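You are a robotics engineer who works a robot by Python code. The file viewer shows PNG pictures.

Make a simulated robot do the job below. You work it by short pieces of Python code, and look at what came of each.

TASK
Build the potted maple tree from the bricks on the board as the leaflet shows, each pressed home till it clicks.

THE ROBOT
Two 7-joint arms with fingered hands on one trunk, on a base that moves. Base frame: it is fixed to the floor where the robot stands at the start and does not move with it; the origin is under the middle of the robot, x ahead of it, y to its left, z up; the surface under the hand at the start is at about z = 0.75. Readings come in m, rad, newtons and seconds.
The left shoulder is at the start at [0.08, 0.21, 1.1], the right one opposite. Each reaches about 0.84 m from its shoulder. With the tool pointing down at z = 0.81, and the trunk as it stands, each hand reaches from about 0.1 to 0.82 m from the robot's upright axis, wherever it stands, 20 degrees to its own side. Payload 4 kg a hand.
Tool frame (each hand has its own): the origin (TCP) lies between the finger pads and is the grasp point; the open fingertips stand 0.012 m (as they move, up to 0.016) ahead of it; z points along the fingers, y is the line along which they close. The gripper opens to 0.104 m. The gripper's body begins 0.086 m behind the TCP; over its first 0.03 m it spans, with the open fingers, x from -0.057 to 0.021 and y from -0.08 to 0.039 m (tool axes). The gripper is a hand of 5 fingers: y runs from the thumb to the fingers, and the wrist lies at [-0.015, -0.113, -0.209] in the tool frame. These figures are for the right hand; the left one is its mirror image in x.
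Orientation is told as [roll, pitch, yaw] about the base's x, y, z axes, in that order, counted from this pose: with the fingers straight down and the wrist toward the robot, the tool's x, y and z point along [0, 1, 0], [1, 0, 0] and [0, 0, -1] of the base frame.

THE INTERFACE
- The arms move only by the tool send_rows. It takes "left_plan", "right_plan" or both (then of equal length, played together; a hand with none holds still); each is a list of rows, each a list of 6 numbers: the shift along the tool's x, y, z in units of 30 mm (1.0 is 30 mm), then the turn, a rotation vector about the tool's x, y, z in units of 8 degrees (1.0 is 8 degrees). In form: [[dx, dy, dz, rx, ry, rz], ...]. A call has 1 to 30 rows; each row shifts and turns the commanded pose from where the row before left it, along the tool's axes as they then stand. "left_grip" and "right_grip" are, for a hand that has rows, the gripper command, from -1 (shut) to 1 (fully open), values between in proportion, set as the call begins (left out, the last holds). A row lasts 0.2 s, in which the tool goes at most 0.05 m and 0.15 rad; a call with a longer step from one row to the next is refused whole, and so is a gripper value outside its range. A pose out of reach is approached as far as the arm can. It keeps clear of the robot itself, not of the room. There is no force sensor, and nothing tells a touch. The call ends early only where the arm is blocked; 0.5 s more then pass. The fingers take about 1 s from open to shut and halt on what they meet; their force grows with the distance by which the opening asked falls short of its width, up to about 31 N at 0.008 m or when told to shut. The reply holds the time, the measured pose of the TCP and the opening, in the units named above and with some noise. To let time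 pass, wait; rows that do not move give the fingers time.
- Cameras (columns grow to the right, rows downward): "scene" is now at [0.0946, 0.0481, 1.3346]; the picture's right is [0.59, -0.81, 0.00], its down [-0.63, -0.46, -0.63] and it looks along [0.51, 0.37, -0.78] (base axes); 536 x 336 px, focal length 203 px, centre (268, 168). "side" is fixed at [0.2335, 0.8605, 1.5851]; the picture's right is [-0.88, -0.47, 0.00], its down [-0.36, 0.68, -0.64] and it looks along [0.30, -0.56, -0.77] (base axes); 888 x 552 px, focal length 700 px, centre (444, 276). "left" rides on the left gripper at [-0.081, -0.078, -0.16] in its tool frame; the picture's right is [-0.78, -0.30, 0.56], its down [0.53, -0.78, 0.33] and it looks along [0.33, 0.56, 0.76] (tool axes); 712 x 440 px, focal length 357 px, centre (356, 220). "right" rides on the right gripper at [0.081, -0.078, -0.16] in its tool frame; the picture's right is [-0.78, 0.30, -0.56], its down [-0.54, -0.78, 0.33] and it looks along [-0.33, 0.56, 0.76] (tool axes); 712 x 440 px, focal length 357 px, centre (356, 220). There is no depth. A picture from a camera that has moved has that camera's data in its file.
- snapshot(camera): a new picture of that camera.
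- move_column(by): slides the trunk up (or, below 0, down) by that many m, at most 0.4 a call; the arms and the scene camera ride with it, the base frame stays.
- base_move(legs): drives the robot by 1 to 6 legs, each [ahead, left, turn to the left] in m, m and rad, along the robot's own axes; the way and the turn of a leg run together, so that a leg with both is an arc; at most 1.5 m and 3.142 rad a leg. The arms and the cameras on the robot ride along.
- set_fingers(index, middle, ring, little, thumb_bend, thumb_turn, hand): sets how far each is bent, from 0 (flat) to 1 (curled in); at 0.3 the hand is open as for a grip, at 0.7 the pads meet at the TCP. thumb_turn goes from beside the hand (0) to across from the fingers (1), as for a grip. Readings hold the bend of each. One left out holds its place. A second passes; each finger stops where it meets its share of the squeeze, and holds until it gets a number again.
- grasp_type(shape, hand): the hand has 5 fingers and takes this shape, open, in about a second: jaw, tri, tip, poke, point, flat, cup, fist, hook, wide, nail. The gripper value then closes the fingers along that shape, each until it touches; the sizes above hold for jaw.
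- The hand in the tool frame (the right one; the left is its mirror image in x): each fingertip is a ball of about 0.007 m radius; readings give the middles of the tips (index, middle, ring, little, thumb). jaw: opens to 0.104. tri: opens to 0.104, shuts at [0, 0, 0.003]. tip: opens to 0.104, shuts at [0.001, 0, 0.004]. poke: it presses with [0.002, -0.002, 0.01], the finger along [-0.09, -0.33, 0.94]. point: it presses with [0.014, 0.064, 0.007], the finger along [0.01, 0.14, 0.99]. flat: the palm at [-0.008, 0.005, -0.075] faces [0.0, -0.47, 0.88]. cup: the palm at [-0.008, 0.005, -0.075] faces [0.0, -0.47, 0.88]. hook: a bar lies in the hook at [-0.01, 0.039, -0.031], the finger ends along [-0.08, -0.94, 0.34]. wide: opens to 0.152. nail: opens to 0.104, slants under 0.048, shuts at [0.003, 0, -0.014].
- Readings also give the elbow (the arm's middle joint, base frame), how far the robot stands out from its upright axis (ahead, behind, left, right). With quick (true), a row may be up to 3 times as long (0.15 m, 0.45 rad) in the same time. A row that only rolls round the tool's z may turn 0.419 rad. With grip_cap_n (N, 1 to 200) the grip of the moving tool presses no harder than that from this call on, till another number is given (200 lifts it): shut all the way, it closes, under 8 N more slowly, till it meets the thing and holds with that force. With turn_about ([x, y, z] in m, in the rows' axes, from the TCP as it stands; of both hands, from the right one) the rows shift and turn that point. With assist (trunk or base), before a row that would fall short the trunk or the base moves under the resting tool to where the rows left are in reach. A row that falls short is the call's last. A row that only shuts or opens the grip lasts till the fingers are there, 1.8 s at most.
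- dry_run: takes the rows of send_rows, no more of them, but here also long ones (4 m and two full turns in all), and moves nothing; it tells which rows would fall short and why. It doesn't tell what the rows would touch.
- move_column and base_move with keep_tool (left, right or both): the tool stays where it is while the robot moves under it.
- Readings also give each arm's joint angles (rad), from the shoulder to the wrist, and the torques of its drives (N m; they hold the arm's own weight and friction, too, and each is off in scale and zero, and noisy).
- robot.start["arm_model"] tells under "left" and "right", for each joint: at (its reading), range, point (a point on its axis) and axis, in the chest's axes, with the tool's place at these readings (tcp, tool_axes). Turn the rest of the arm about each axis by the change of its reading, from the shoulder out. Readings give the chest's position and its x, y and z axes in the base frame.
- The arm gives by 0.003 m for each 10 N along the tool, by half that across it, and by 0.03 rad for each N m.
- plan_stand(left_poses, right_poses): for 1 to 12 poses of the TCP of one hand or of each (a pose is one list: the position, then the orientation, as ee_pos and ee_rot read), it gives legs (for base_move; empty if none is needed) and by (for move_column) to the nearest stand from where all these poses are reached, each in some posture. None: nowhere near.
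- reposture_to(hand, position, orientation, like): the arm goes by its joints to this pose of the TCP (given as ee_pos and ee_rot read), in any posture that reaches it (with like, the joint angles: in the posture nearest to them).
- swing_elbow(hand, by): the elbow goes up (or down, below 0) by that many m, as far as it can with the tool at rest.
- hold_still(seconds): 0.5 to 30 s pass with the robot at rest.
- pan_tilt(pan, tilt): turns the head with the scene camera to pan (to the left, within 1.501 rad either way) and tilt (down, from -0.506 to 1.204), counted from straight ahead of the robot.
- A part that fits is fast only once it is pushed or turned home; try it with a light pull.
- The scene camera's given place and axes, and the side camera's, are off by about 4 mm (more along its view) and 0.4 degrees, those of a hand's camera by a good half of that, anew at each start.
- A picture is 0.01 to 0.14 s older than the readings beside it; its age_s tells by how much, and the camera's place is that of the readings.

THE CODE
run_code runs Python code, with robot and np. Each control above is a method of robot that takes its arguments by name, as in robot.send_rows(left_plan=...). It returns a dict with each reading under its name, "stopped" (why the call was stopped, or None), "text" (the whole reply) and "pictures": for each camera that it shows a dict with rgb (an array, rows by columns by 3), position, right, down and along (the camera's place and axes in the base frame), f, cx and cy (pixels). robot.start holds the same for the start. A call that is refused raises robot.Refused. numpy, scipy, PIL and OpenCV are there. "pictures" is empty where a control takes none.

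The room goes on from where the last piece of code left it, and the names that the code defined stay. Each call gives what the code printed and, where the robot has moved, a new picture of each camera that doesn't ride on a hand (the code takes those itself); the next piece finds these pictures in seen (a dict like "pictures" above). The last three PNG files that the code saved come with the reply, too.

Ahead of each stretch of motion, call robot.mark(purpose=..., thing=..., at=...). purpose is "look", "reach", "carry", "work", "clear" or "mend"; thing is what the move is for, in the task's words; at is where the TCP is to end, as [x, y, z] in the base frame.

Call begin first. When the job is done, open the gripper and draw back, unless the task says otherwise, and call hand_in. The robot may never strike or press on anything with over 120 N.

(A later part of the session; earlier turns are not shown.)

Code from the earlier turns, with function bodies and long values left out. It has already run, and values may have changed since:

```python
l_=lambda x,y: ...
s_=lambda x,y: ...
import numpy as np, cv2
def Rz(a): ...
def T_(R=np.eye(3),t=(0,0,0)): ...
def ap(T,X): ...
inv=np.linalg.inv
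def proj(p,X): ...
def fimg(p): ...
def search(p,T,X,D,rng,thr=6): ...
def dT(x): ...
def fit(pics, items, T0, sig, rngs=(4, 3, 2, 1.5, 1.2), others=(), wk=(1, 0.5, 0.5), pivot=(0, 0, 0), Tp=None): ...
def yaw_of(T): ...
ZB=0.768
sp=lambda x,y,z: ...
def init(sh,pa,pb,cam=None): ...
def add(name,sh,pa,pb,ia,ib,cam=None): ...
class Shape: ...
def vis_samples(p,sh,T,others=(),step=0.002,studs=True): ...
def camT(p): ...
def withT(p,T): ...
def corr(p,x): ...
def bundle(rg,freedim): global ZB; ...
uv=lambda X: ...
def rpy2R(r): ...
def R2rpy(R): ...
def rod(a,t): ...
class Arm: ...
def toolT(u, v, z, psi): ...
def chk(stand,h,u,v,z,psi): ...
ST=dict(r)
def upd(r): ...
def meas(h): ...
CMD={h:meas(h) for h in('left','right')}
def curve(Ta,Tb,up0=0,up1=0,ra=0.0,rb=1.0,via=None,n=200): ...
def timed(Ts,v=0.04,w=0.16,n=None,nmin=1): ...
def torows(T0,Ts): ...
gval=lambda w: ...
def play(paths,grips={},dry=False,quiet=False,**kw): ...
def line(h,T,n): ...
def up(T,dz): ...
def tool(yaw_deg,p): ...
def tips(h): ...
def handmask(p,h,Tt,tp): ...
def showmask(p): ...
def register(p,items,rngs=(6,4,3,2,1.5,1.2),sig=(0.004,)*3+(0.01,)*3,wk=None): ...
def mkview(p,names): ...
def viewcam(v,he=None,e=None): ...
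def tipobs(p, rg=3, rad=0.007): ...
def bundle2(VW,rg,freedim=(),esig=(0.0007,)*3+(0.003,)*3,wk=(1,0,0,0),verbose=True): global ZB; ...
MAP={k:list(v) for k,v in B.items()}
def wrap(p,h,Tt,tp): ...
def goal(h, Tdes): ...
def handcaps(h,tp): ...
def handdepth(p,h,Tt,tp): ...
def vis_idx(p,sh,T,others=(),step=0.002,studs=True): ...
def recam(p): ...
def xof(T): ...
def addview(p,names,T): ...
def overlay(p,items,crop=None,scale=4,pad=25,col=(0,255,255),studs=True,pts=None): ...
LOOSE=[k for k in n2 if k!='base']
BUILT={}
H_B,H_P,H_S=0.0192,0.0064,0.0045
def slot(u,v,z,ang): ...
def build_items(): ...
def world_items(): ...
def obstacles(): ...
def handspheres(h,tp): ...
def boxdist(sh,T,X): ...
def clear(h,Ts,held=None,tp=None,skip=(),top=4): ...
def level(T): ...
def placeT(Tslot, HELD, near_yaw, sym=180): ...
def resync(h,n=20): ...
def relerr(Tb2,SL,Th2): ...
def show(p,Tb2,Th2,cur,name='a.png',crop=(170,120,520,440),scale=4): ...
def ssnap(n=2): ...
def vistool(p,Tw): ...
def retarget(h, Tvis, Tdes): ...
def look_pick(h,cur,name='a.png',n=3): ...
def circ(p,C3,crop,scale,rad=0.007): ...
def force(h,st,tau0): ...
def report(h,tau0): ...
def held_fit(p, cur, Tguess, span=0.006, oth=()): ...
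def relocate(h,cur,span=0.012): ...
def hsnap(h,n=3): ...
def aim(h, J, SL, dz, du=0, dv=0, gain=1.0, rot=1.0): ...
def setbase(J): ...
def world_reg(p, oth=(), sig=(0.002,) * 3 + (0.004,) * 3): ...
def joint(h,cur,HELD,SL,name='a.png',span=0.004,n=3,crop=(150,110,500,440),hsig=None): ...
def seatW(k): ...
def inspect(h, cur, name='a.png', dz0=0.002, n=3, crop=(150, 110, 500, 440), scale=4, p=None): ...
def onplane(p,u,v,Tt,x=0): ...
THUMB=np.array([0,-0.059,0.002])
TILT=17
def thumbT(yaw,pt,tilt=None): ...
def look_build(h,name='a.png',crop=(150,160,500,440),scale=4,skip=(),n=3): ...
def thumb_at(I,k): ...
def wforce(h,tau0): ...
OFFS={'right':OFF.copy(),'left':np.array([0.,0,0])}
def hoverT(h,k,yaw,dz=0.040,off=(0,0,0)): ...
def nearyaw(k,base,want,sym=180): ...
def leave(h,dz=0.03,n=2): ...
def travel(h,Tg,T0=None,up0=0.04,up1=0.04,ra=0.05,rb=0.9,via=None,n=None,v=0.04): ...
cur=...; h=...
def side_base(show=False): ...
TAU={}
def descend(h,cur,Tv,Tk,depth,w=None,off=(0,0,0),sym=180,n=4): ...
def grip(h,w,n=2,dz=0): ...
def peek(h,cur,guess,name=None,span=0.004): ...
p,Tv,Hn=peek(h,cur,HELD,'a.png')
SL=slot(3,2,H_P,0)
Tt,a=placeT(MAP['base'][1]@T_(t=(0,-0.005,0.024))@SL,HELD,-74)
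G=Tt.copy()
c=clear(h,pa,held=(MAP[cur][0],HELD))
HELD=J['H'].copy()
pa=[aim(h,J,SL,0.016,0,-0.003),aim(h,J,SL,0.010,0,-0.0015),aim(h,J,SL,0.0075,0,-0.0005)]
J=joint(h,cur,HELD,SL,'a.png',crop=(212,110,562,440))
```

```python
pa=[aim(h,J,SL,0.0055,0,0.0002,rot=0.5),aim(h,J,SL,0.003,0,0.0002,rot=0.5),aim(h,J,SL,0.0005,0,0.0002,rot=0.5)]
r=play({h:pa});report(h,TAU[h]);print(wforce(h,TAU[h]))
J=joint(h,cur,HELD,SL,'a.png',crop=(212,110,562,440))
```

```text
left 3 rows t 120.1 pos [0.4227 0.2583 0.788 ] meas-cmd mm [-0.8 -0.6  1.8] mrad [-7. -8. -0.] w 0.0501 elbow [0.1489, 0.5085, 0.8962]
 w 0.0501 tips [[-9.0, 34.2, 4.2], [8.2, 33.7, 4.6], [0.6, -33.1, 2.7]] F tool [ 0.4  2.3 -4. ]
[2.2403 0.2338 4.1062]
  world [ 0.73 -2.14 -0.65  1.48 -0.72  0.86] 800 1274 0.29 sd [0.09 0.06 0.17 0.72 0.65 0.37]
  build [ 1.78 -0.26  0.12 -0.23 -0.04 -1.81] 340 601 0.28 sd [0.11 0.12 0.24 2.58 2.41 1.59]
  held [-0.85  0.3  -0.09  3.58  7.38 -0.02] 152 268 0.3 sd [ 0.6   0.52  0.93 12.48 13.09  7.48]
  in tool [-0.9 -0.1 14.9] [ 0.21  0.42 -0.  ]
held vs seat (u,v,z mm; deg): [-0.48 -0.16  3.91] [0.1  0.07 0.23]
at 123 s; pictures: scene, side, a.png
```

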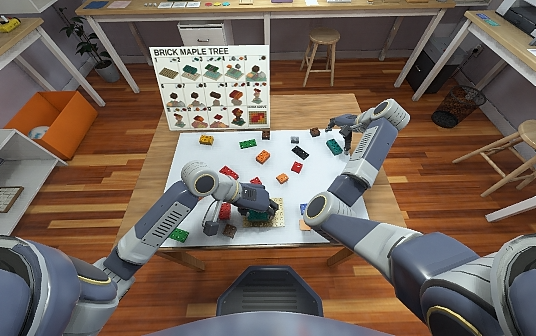

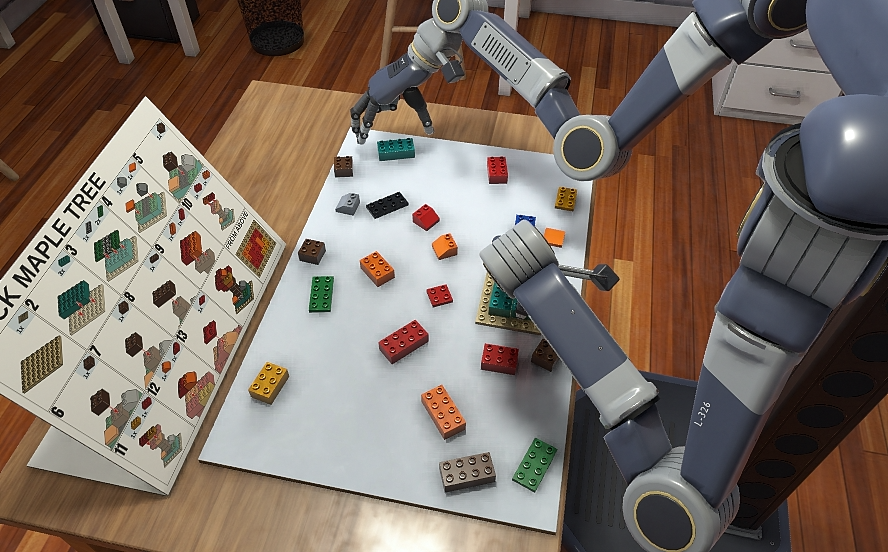

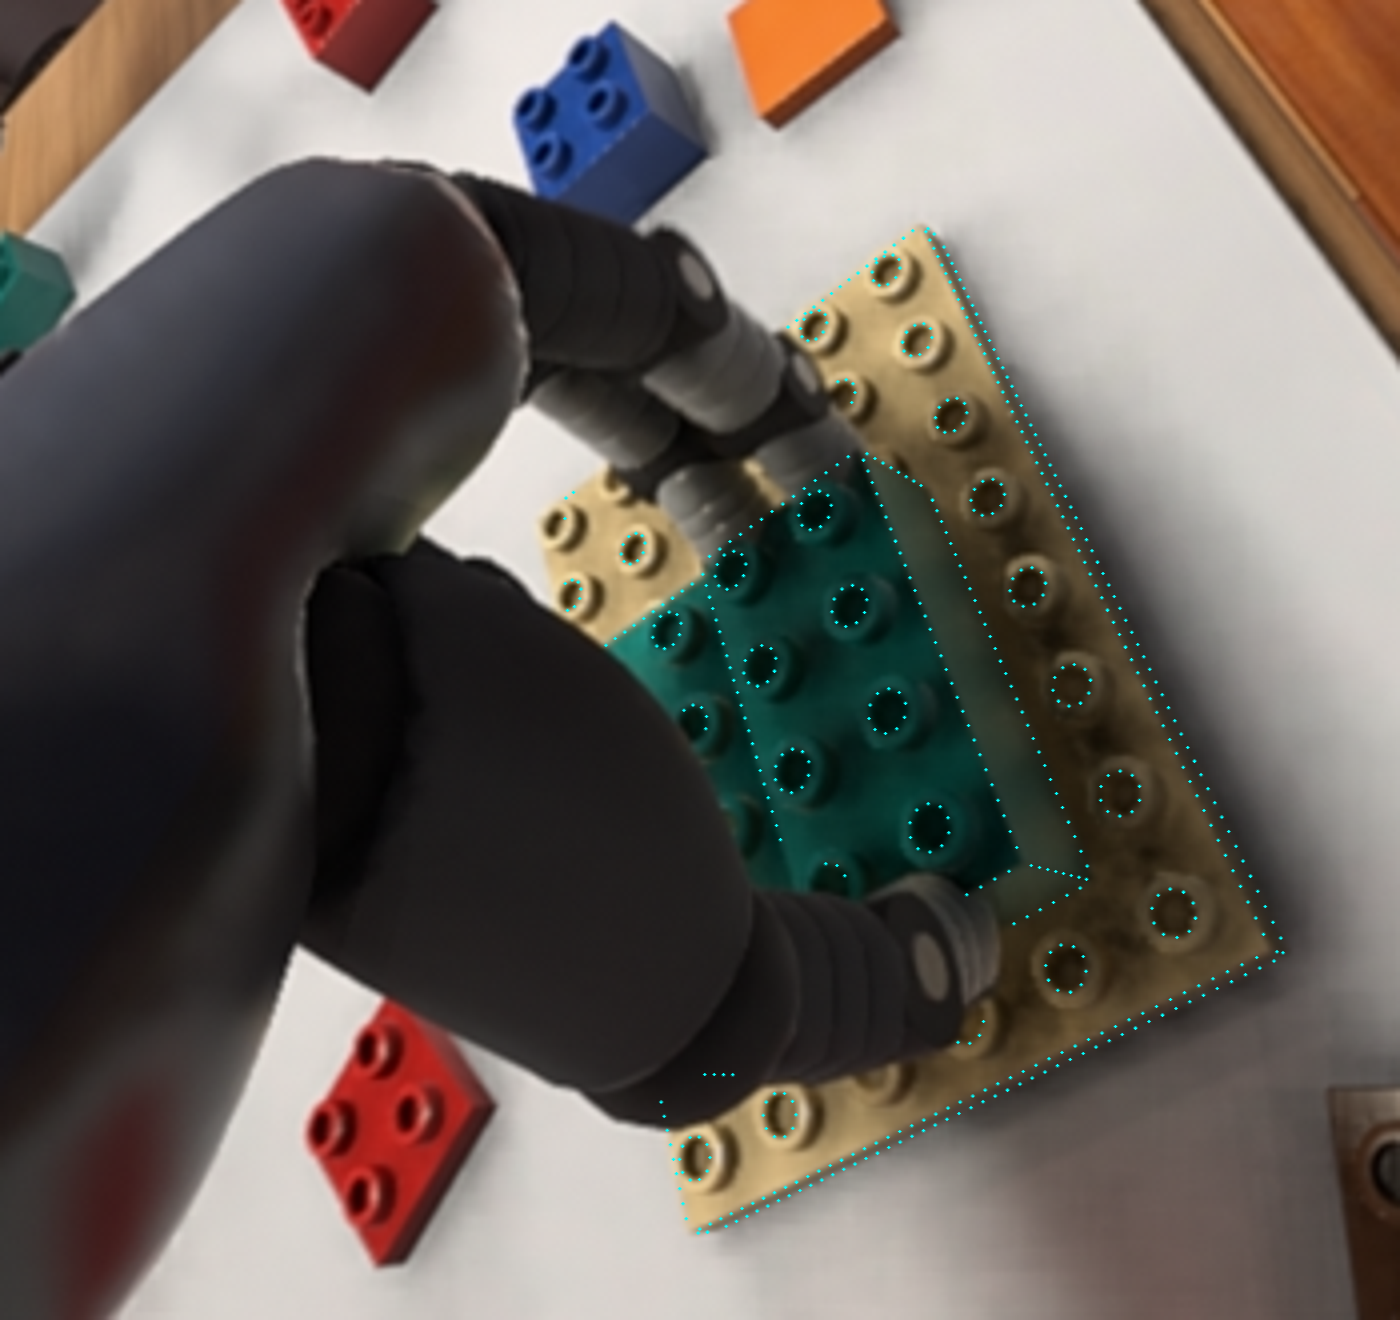

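```python
print(THUMB,TILT,MAP[cur][0].h)
setbase(J);BUILT[cur]=SL.copy()
def yawof_tool(T): return float(np.degrees(R2rpy(T[:3,:3])[2]))
def presspt(k,off=(0,0),hz=None):
    # world point (map frame) on the top of the seated piece; off in the plate's u,v
    return ap(MAP['base'][1],BUILT[k][:3,3]+np.array([off[0],off[1],MAP[k][0].h if hz is None else hz]))
def to_thumb(h,k,Tv,yaw=None,off=(0,0),hov=0.020,lift=0.022,go=True,hz=None,tilt=None):
    yaw=yawof_tool(CMD[h]) if yaw is None else yaw
    G=thumbT(yaw,presspt(k,off,hz)+[0,0,hov],tilt);G[:3,3]-=(Tv[:3,3]-CMD[h][:3,3])*np.array([.5,.5,0])
    T1=up(CMD[h],0.002);T2=up(CMD[h],0.004)
    pa=[T1,T2]+timed(curve(T2,G,lift,0.006,0.15,1.0),v=0.03,w=0.12)
    return pa
pa=to_thumb(h,cur,J['Tv'])
tp=np.array([[-.006,.059,.003],[.011,.059,.004],[.0253,-.004,-.066],[.038,-.0044,-.07],[0,-.06,.002]])
print(len(pa),clear(h,pa[1:],tp=tp));print([np.round(ap(inv(seatW(cur)),ap(T,tp[4]))*1000,0).tolist() for T in pa])
d=play({h:pa},dry=True)
```

```text
[ 0.    -0.059  0.002] 17 0.01850775322120318
8 [(6.7, 'base', 0.0), (7.7, 'tealC', 6.0), (14.2, 'tealB2', 6.0), (19.1, 'red23N', 0.0)]
[[-61.0, 3.0, 16.0], [-61.0, 3.0, 18.0], [-58.0, 3.0, 27.0], [-48.0, 2.0, 35.0], [-31.0, 2.0, 41.0], [-15.0, 1.0, 42.0], [-5.0, 1.0, 41.0], [-1.0, 1.0, 38.0]]
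8 rows every row is in reach
left fingertips at the last pose, as now bent (base frame): [[0.437, 0.168, 0.833], [0.454, 0.173, 0.833], [0.454, 0.232, 0.889], [0.465, 0.237, 0.892], [0.428, 0.233, 0.814]]
at 125 s; pictures: scene, side
```

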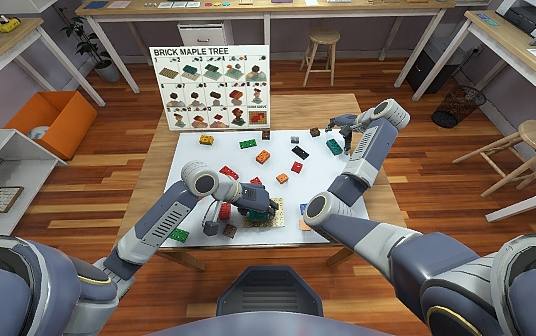

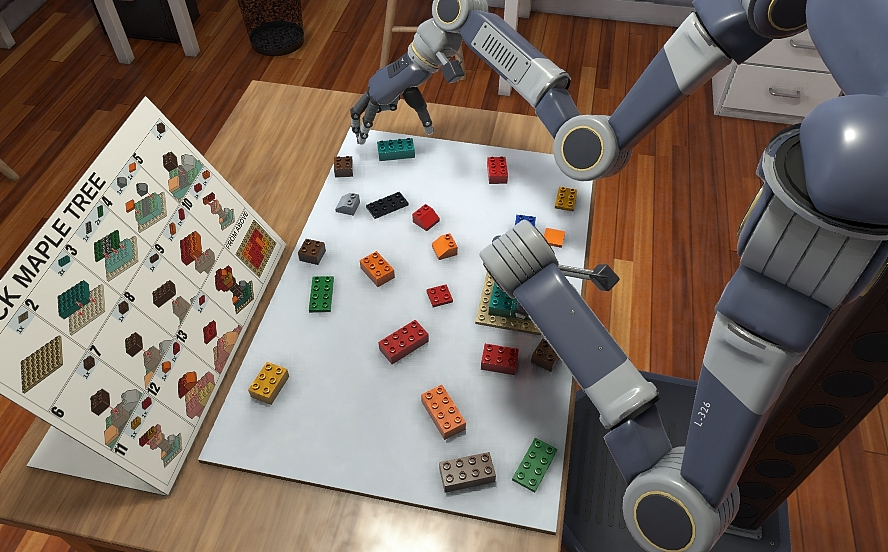

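```python
pa=to_thumb(h,cur,J['Tv'],hov=0.022,lift=0.026)
robot.mark(purpose='work',thing='press the front teal brick home',at=[float(a) for a in up(pa[-1],-0.024)[:3,3]])
r=play({h:pa},{h:1.0});TAU[h]=ST[h+'_joint torques']
I=inspect(h,cur,'a.png',dz0=0.003,crop=(150,160,500,440));x=thumb_at(I,cur)
```

```text
left 8 rows t 128.3 pos [0.436  0.2046 0.8283] meas-cmd mm [-1.5  0.8 -0.5] mrad [ 3. -2.  1.] w 0.096 elbow [0.1431, 0.4768, 0.8827]
  world [-1.2 -0.1 -0.1 -1.3 -3.  -1. ] 418 build [ 1.1 -0.   0.  -0.1  0.4  3. ] 254 479 | brick 105 165 sd [0.32 8.13 7.94]
held vs seat (u,v,z mm; deg): [-0.02  0.01  3.32] [-0.22 -0.34 -0.02]
  tcp vs seat [54.6 -2.  59.1] vis-cmd [-2.5 -1.1 -0.5]
  thumb vs seat [-1.6 -1.5 40.6]
at 131 s; pictures: scene, side, a.png
```

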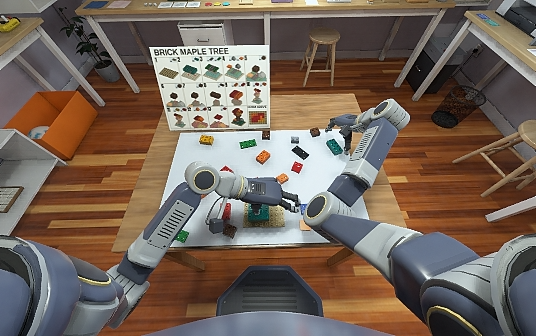

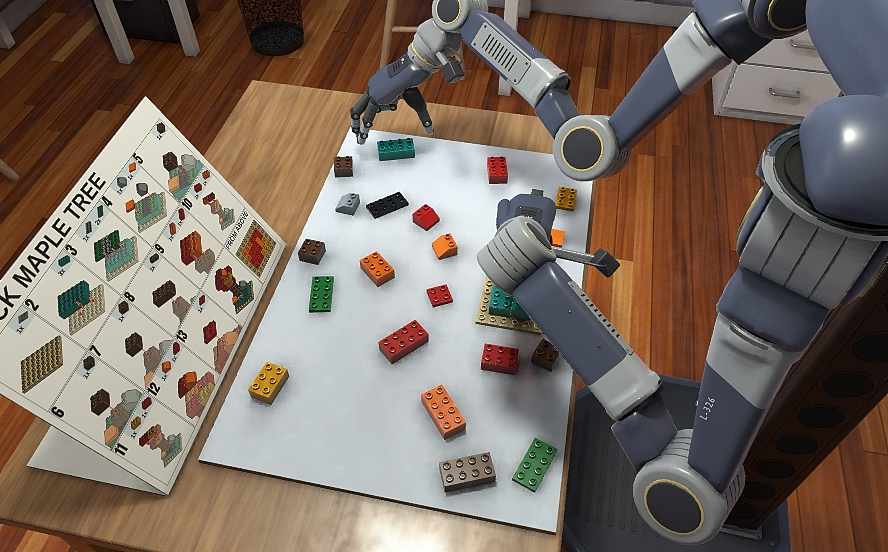

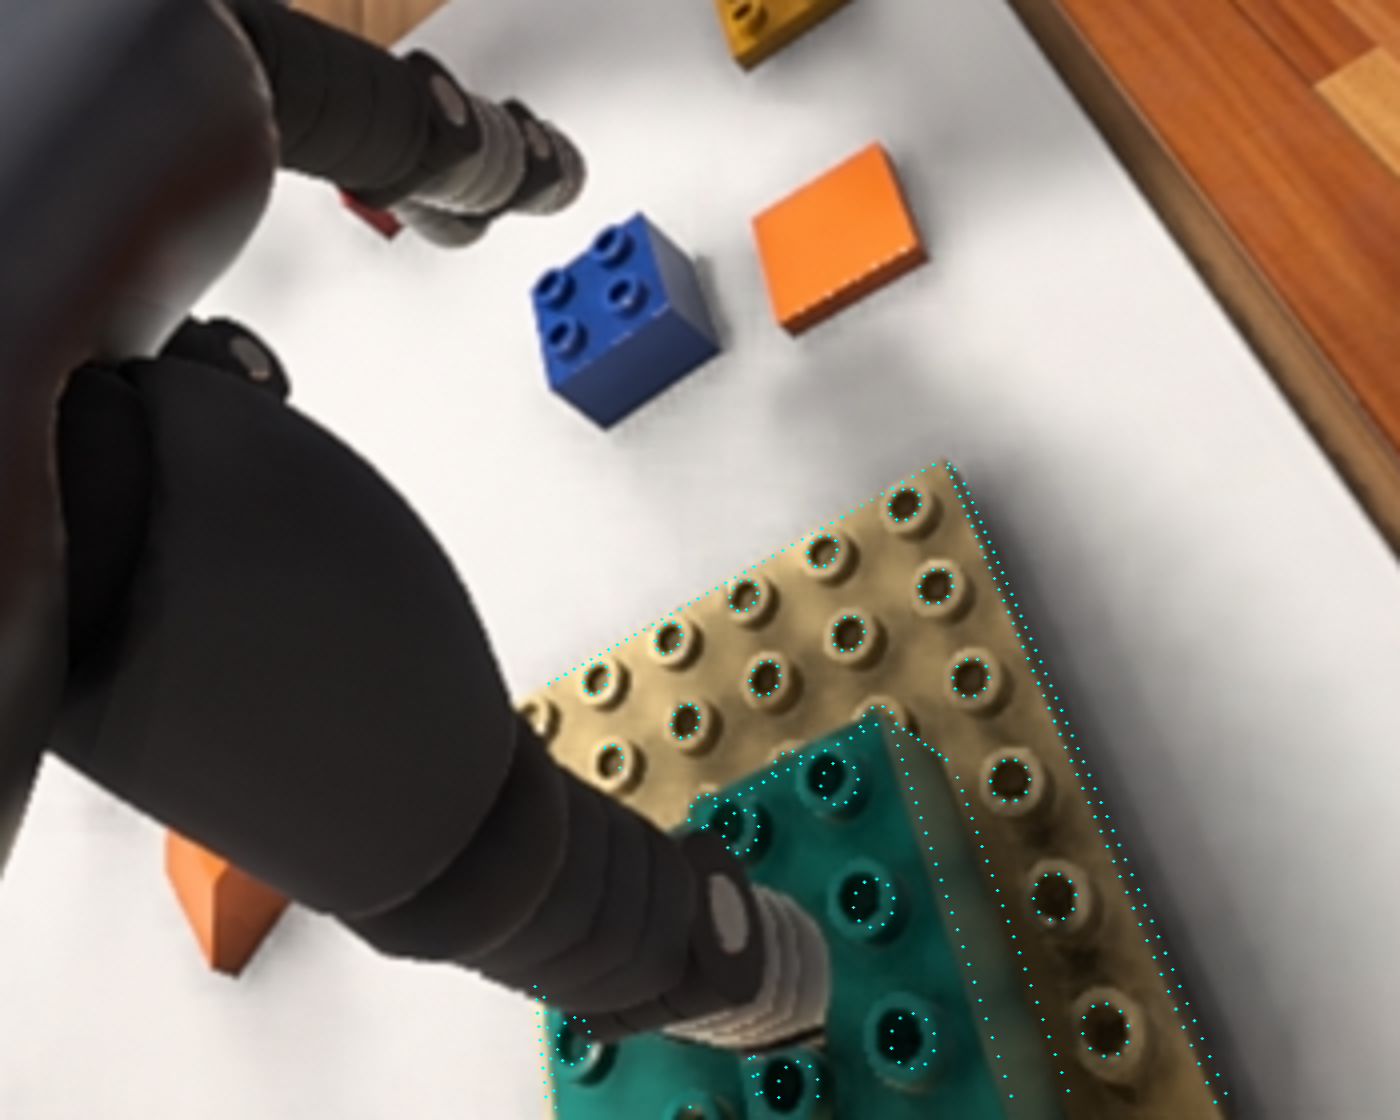

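```python
def press_path(h,I,k,x,zend,off=(0,0),n=5):
    Rb=I['Tb'][:3,:3];lat=Rb@np.array([off[0]-x[0],off[1]-x[1],0]);lat[2]=0;dz=zend-x[2]
    T1=CMD[h].copy();T1[:3,3]+=lat
    fr=np.array([.3,.52,.7,.86,1.0]) if n==5 else np.linspace(0,1,n+1)[1:]
    return [up(T1,dz*f) for f in fr]
pa=press_path(h,I,cur,x,0.0155)
r=play({h:pa});report(h,TAU[h]);print(wforce(h,TAU[h]))
I=inspect(h,cur,'a.png',dz0=0.001,crop=(150,160,500,440));x=thumb_at(I,cur)
```

```text
left 5 rows t 134.3 pos [0.4359 0.2022 0.8085] meas-cmd mm [-3.5 -0.5  4.8] mrad [17. -0.  3.] w 0.0974 elbow [0.141, 0.4768, 0.8792]
 w 0.0974 tips [[-8.7, 54.3, 3.8], [7.9, 59.3, 3.9], [-0.2, -60.2, 1.0]] F tool [ -1.8   3.1 -13. ]
[-0.6433 -1.8919 13.2834]
  world [ 1.2  0.6 -1.6 -1.1 -2.6  1.6] 373 build [ 1.  -0.1  0.2  0.4  0.5  3.5] 244 462 | brick 86 154 sd [ 0.3   8.22 11.02]
held vs seat (u,v,z mm; deg): [-0.03  0.02  1.7 ] [-0.44 -1.41  0.05]
  tcp vs seat [56.4 -0.6 39. ] vis-cmd [-2.6 -1.2  4.6]
  thumb vs seat [-1.2 -0.5 21.7]
at 137 s; pictures: scene, side, a.png
```

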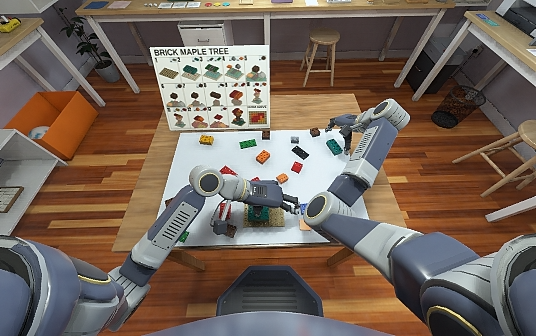

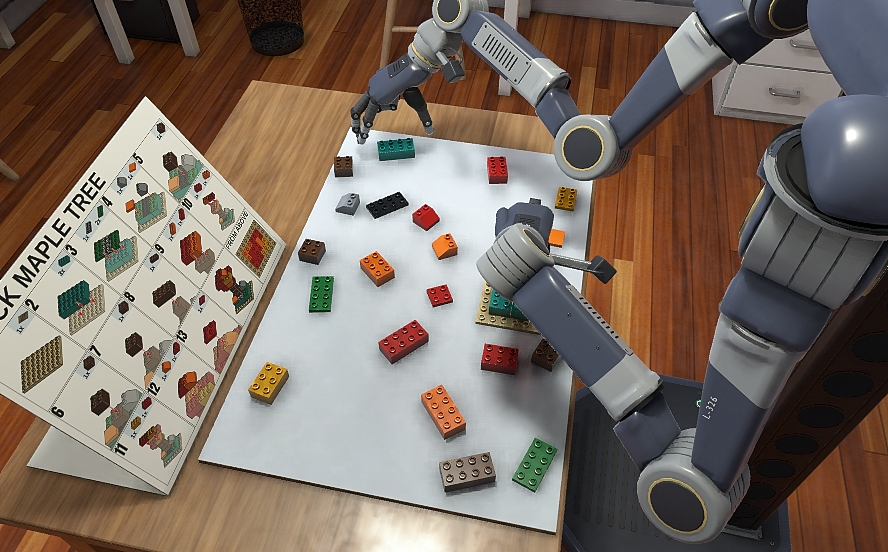

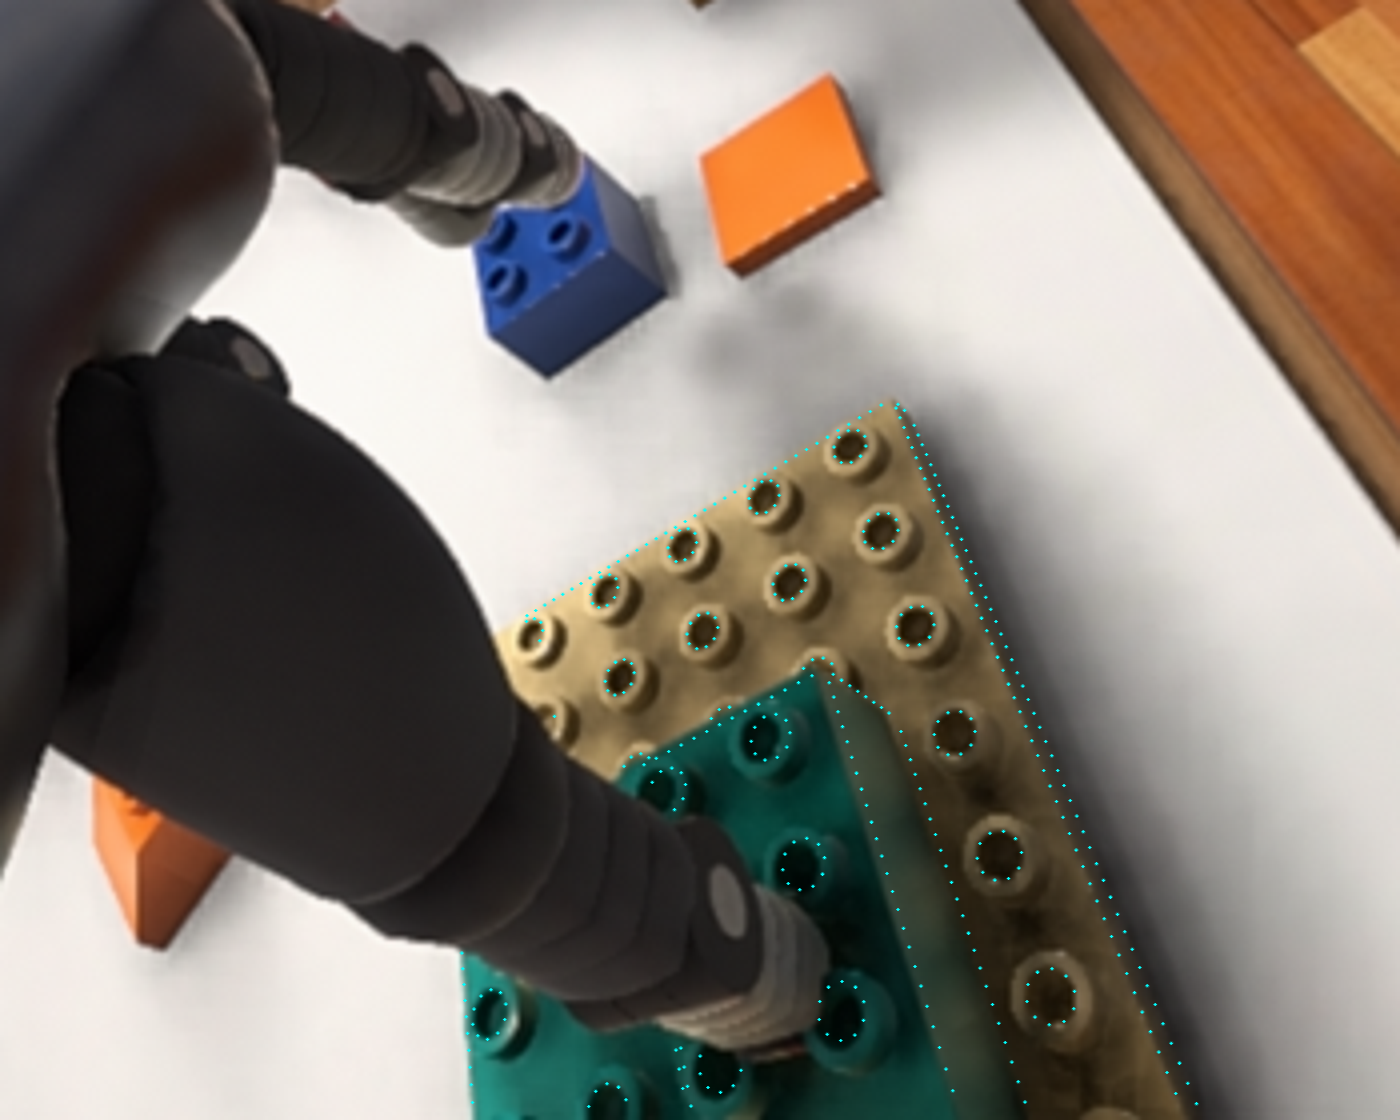

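```python
r=play({h:leave(h,-0.006,2)});report(h,TAU[h]);print(wforce(h,TAU[h]))
I=inspect(h,cur,'a.png',dz0=0.001,crop=(150,160,500,440));x=thumb_at(I,cur)
```

```text
left 2 rows t 139.7 pos [0.4364 0.2013 0.8048] meas-cmd mm [-3.  -1.4  7.1] mrad [28.  1.  4.] w 0.0979 elbow [0.1422, 0.4734, 0.8801]
 w 0.0979 tips [[-9.0, 56.9, 4.1], [7.9, 59.3, 3.9], [0.6, -60.0, 0.4]] F tool [ -1.8   4.4 -19.2]
[-0.8834 -1.9751 19.6794]
  world [-0.8  2.5 -0.4  1.9 -4.3  0.3] 352 build [0.9 0.1 0.2 0.2 0.6 2.5] 222 462 | brick 90 159 sd [0.33 8.99 9.84]
held vs seat (u,v,z mm; deg): [-0.01  0.01  0.15] [-0.29 -0.02 -0.  ]
  tcp vs seat [56.8 -1.1 36.2] vis-cmd [-2.9 -1.5  7.9]
  thumb vs seat [-1.  -0.3 20.2]
at 142 s; pictures: scene, side, a.png
```

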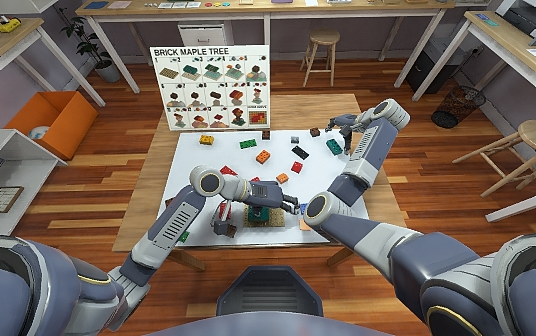

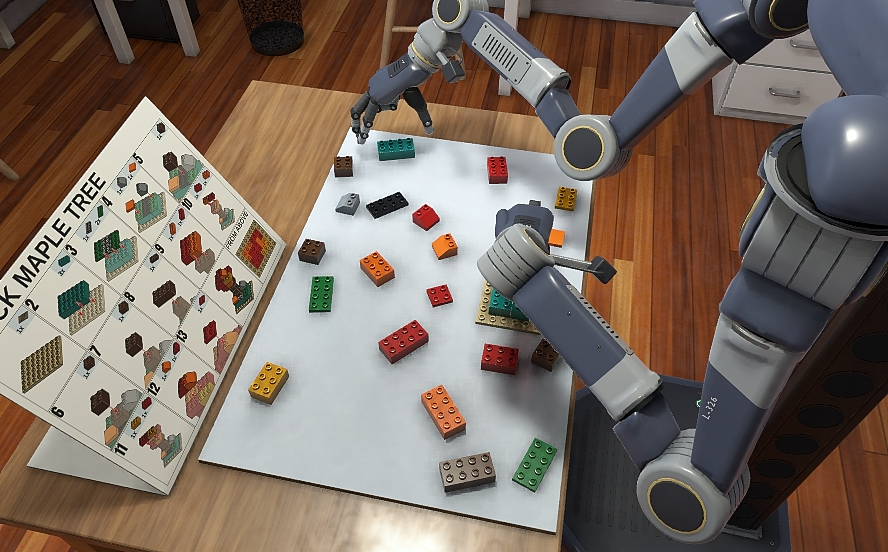

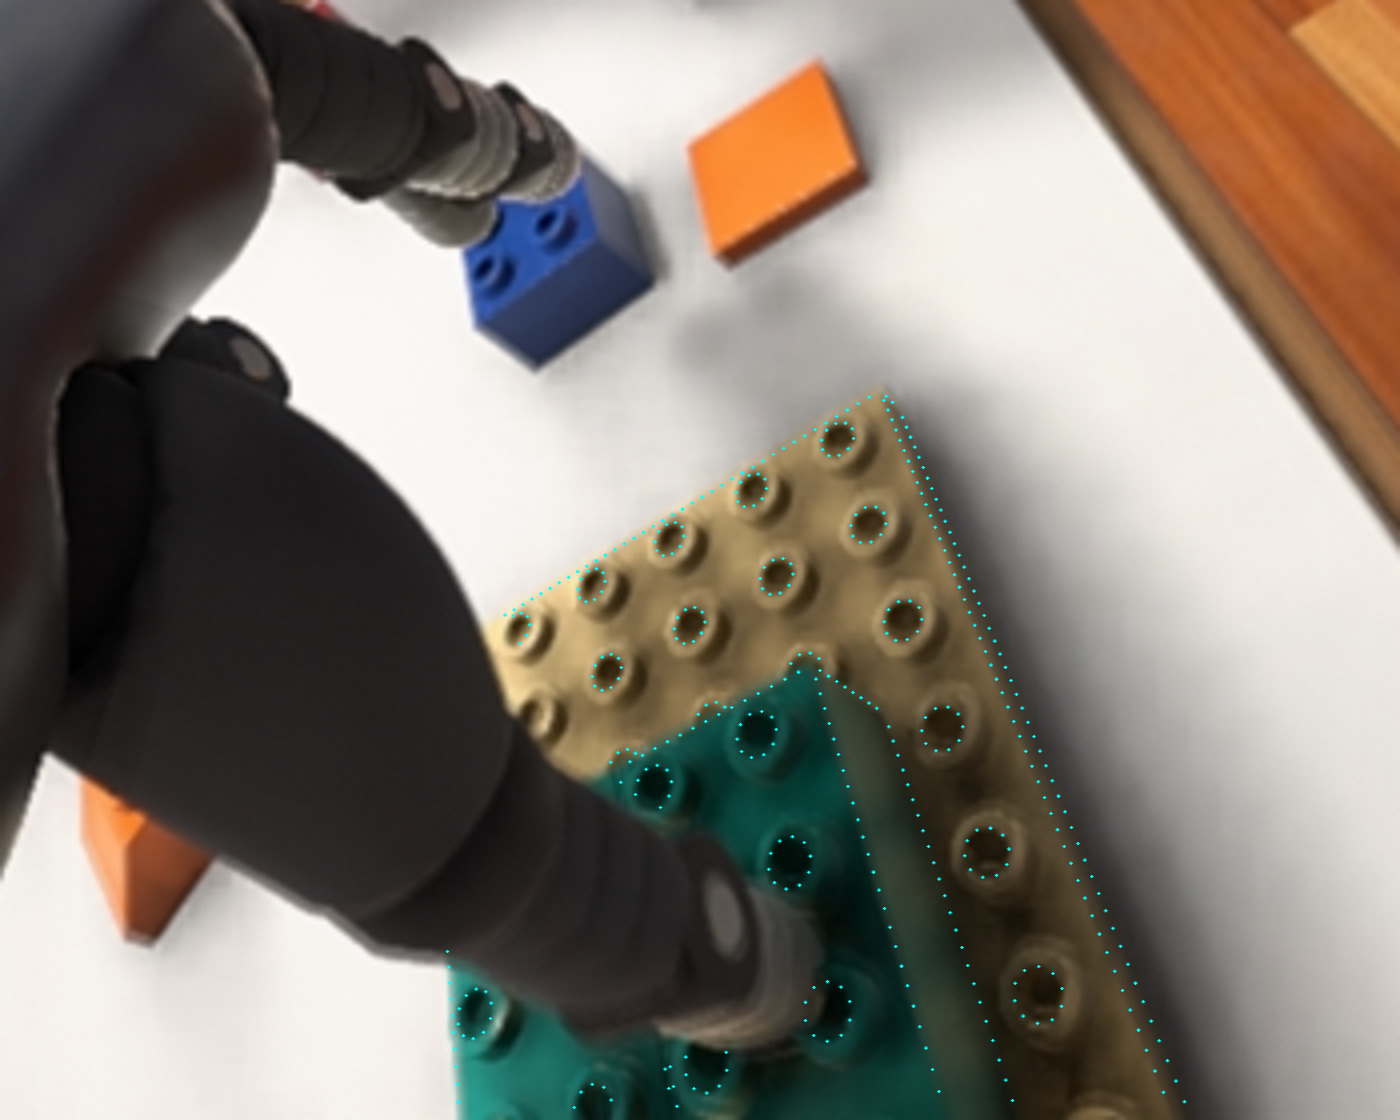

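```python
setbase(I)
pr,Tvr,Tkr,_=look_pick('right','tealA2','a.png')
for k in ['greenN','greenF','black','tile','redpl']:
    print(k,np.round(yaw_of(MAP[k][1]),1),np.round(ap(inv(MAP['base'][1]),MAP[k][1][:3,3]),3),MAP[k][0].h)
y=nearyaw('greenN',90,0);print(y)
T1=up(CMD['left'],0.03)
G=hoverT('left','greenN',y,0.045)
pl=leave('left',0.03,2)+travel('left',G,T0=T1,up0=0.03,up1=0.03)
print(len(pl),clear('left',pl[1:]))
d=play({'left':pl+[up(G,-0.04)]},dry=True)
```

```text
world [-0.78  0.26 -0.12  1.31  1.53  0.05] 462 645 0.26
brick [-0.03  0.04  0.04 -0.01 -0.09 -0.92] 227 316 0.2 sd [0.1  0.1  0.18 1.95 1.93 3.49]
vis-cmd [-1.6 -0.8  0.7] [ 0.5 -1.2  2.3] brick in tool [ 1.1 -0.4 43.4]
greenN -92.8 [-0.261 -0.064  0.   ] 0.005638474654708017
greenF -60.3 [-0.06   0.281  0.   ] 0.005638474654708017
black 58.8 [0.141 0.234 0.   ] 0.005638474654708017
tile 12.4 [ 0.127 -0.044  0.   ] 0.005638474654708017
redpl 46.4 [-0.026  0.108  0.   ] 0.005638474654708017
-2.8474571977917265
17 [(10.1, 'tealC', 0.0), (14.7, 'tealB2', 0.0), (15.7, 'brown24', 15.0), (29.2, 'base', 0.0)]
18 rows every row is in reach
left fingertips at the last pose, as now bent (base frame): [[0.366, 0.467, 0.762], [0.369, 0.484, 0.762], [0.303, 0.504, 0.821], [0.304, 0.515, 0.828], [0.253, 0.48, 0.765]]
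at 148 s; pictures: scene, side, a.png
```

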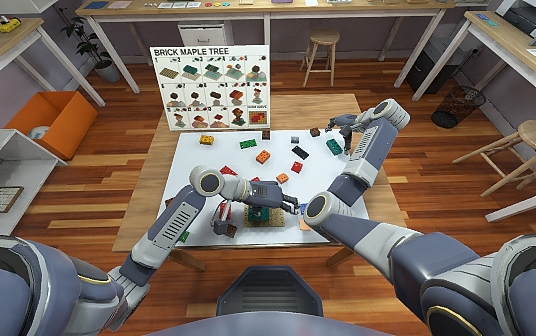

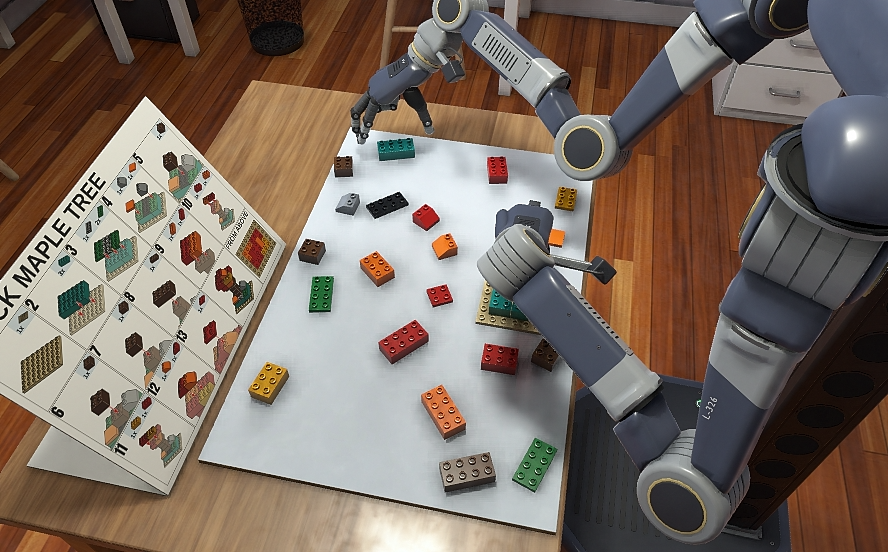

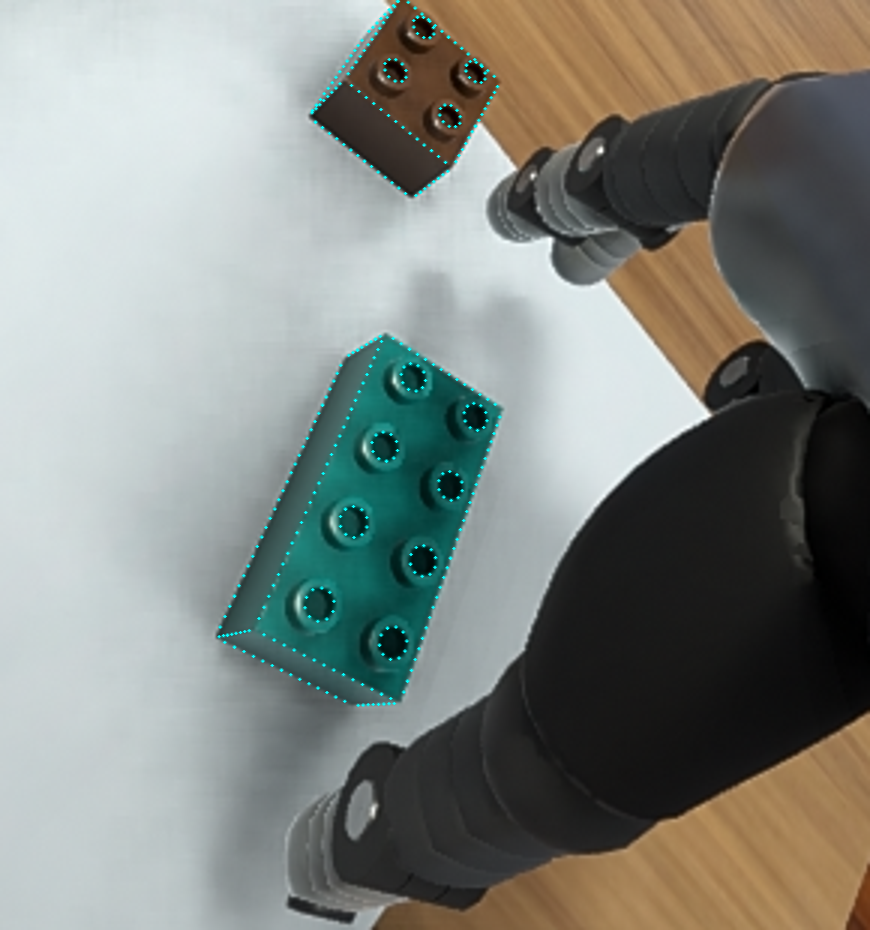

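```python
robot.mark(purpose='clear',thing='left hand off the build, toward the near green plate',at=[float(a) for a in G[:3,3]])
r=play({'left':pl})
h='right';cur='tealA2'
p,Tv,Tk,_=look_pick(h,cur,None)
robot.mark(purpose='reach',thing='third teal 2x4 brick',at=[float(Tk[0,3]),float(Tk[1,3]),float(ZB+0.013)])
HELD=descend(h,cur,Tv,Tk,0.013,w=0.084)
p,Tv,Hn=peek(h,cur,HELD,'a.png')
```

```text
left 17 rows t 153.4 pos [0.3109 0.4795 0.8061] meas-cmd mm [ 0.1  0.5 -0.5] mrad [-1.  2. -5.] w 0.0999 elbow [-0.0208, 0.6128, 1.1878]
world [-0.31 -0.87 -0.08  0.51  1.39 -0.28] 457 646 0.26
brick [-0.01  0.06  0.03 -0.07  0.02 -0.55] 226 316 0.2 sd [0.11 0.1  0.18 1.95 1.93 3.48]
vis-cmd [-1.3 -0.1  0.5] [-1.3 -1.1  1.6] brick in tool [ 0.7 -0.9 43.2]
right 4 rows t 157.2 pos [0.7597 0.0517 0.7752] meas-cmd mm [-1.2 -1.2  0. ] mrad [ 1. -4.  4.] w 0.0834 elbow [0.397, 0.0691, 0.923]
 in tool [ 0.9  0.2 12.9] over board 0.3 tilt [-0.   0.1] 206 295 tcp over board 13.2
at 157 s; pictures: scene, side, a.png
```

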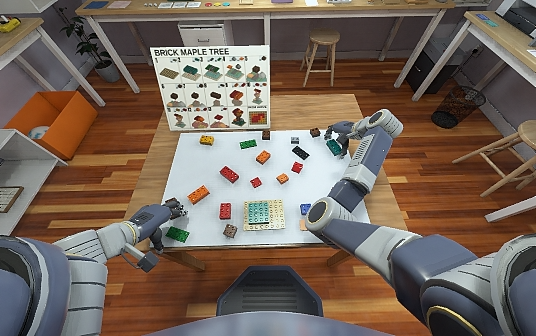

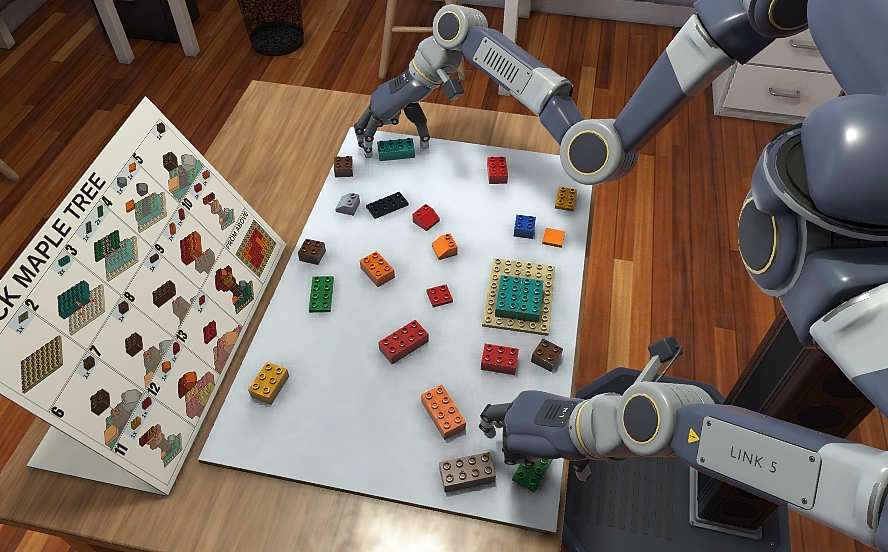

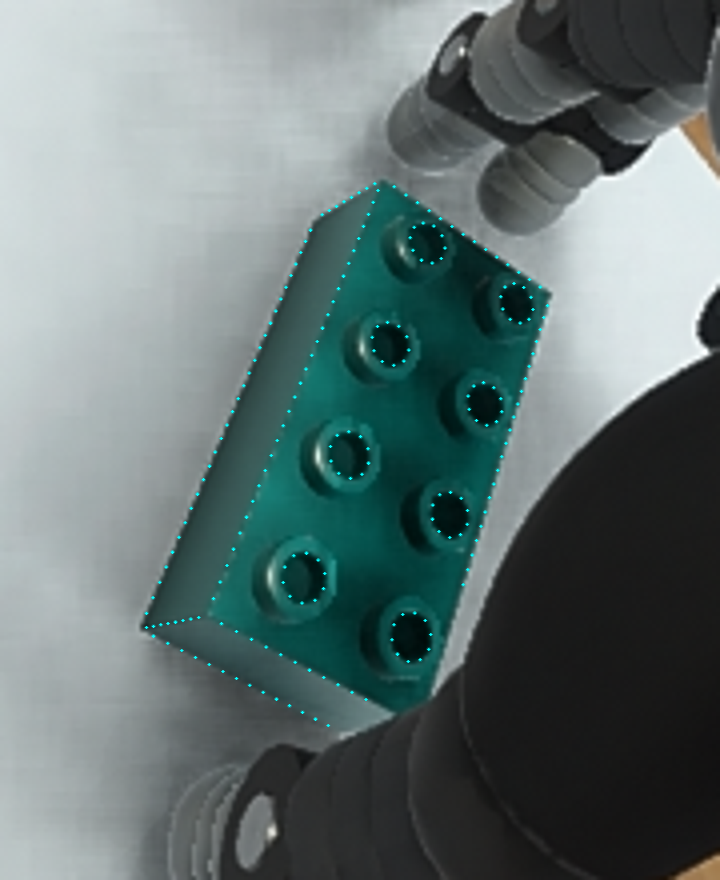

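```python
grip(h,0.058,2)
grip(h,0.049,2,0.003)
LOOSE.remove(cur);side_base()
SL=slot(6,3,H_P,90);Tt,a=placeT(MAP['base'][1]@SL,Hn,15);SL=SL@T_(Rz(np.radians(a)))
if ST[h+'_gripper_width']<0.053:
    robot.mark(purpose='carry',thing='third teal 2x4 brick',at=[float(a) for a in Tt[:3,3]])
    r=play({h:leave(h,0.014,2)});report(h,TAU[h])
p,Tv,Hn=peek(h,cur,up(Hn,0.002),'a.png')
```

```text
right 2 rows t 158.7 pos [0.7603 0.0526 0.778 ] meas-cmd mm [-0.6 -0.3  2.8] mrad [-0. -8.  4.] w 0.0544 elbow [0.4007, 0.0715, 0.9243]
 w 0.0544 tips [[8.7, 34.4, 3.7], [-7.8, 35.1, 3.7], [-0.5, -35.3, 2.9]] F tool [-0.1  1.5 -5.2]
right 2 rows t 160.3 pos [0.7595 0.0521 0.7799] meas-cmd mm [-1.4 -0.8  1.7] mrad [-0. -6.  6.] w 0.0513 elbow [0.3991, 0.0706, 0.9226]
 w 0.0513 tips [[9.0, 33.3, 4.5], [-9.9, 33.0, 3.8], [0.6, -34.0, 2.7]] F tool [-0.   1.4 -3. ]
  side: base moved [-1.1 -0.  -0.  -0.   0.   0.1] 359 617
right 2 rows t 161.2 pos [0.7592 0.0512 0.7927] meas-cmd mm [-1.7 -1.7  0.5] mrad [-1. -3.  6.] w 0.0507 elbow [0.4013, 0.0716, 0.9275]
 w 0.0507 tips [[9.0, 33.3, 4.5], [-9.9, 33.0, 3.8], [0.1, -36.2, 2.9]] F tool [-0.1  0.3 -0. ]
 in tool [ 0.9 -1.9 17.7] over board 12.9 tilt [-0.9 -0. ] 182 272 tcp over board 30.6
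at 161 s; pictures: scene, side, a.png
```

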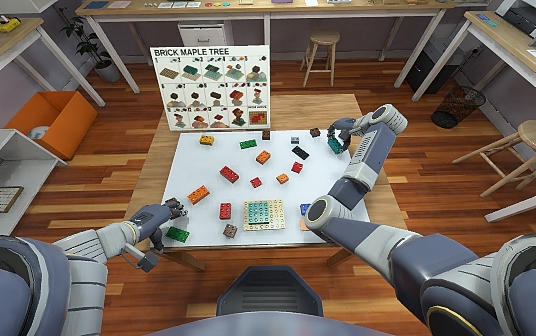

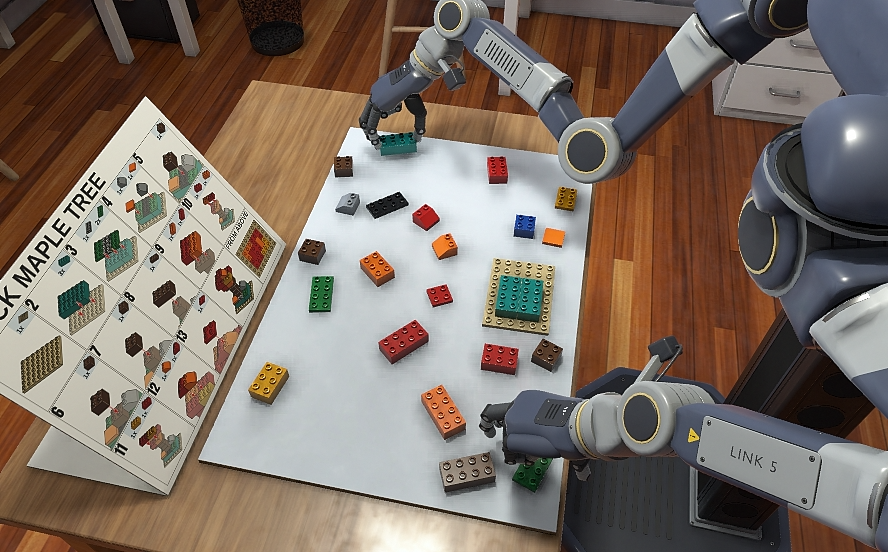

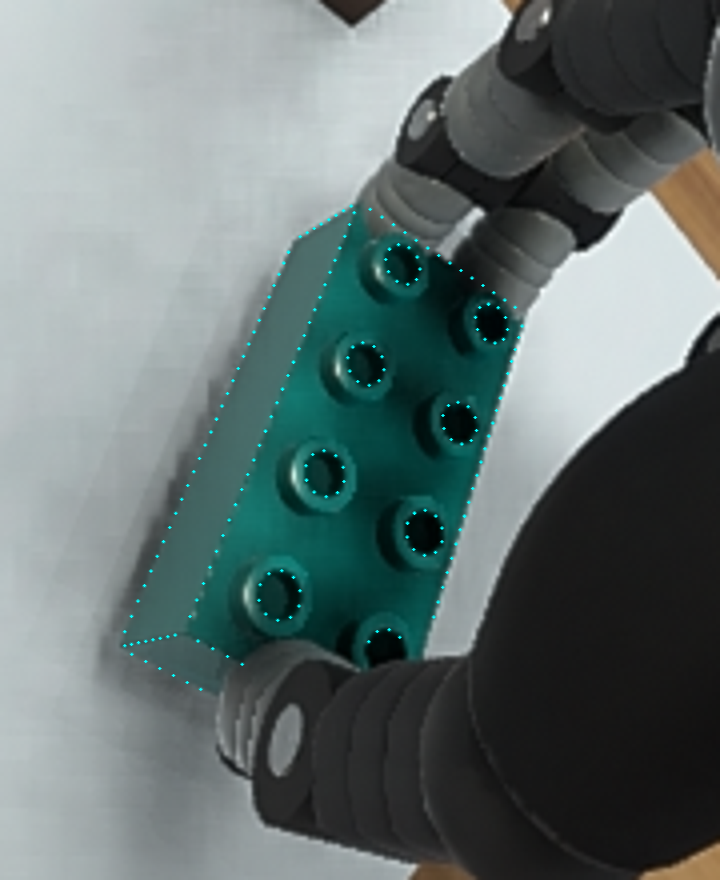

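```python
HELD=Hn.copy()
def carry_path(h,cur,HELD,SL,dz,du=0,dv=0,up0=0.05,up1=0.05,via=None,corr_=(-0.0015,-0.0005,0.0005),**kw):
    G=MAP['base'][1]@T_(t=(du,dv,dz))@SL@inv(HELD);G[:3,3]-=np.array(corr_)
    pa=travel(h,G,up0=up0,up1=up1,via=via,**kw)
    c=clear(h,pa,held=(MAP[cur][0],HELD));print(len(pa),'rows; yaw',round(yawof_tool(G),1),c);return pa,c
pa,c=carry_path(h,cur,HELD,SL,0.022,0.005,0)
if c[0][0]>3.5:
    r=play({h:pa})
    J=joint(h,cur,HELD,SL,'a.png')
```

```text
12 rows; yaw 16.4 [(5.6, 'tealB2', 11.0), (5.6, 'tealC', 11.0), (17.0, 'base', 11.0), (32.7, 'rslope', 4.5)]
right 12 rows t 164.3 pos [0.4528 0.2083 0.8077] meas-cmd mm [-2.4 -1.5 -0.6] mrad [-1. -0.  4.] w 0.0507 elbow [0.252, -0.0826, 0.8621]
  world [ 0.12 -0.08  0.3   1.04 -1.5  -0.77] 1161 1607 0.26 sd [0.07 0.09 0.13 0.76 0.48 0.36]
  build [  0.35  -0.26  -0.55   0.42   0.   -13.05] 208 1139 0.38 sd [0.1  0.12 0.33 2.82 2.78 2.11]
  held [ 0.12  0.05 -0.28  6.52  1.16 10.07] 176 272 0.24 sd [0.3  0.28 0.56 8.35 9.8  5.26]
  in tool [ 1.  -1.8 18. ] [0.37 0.07 0.58]
held vs seat (u,v,z mm; deg): [ 5.73 -0.8  21.48] [-0.2   0.24  1.48]
at 164 s; pictures: scene, side, a.png
```

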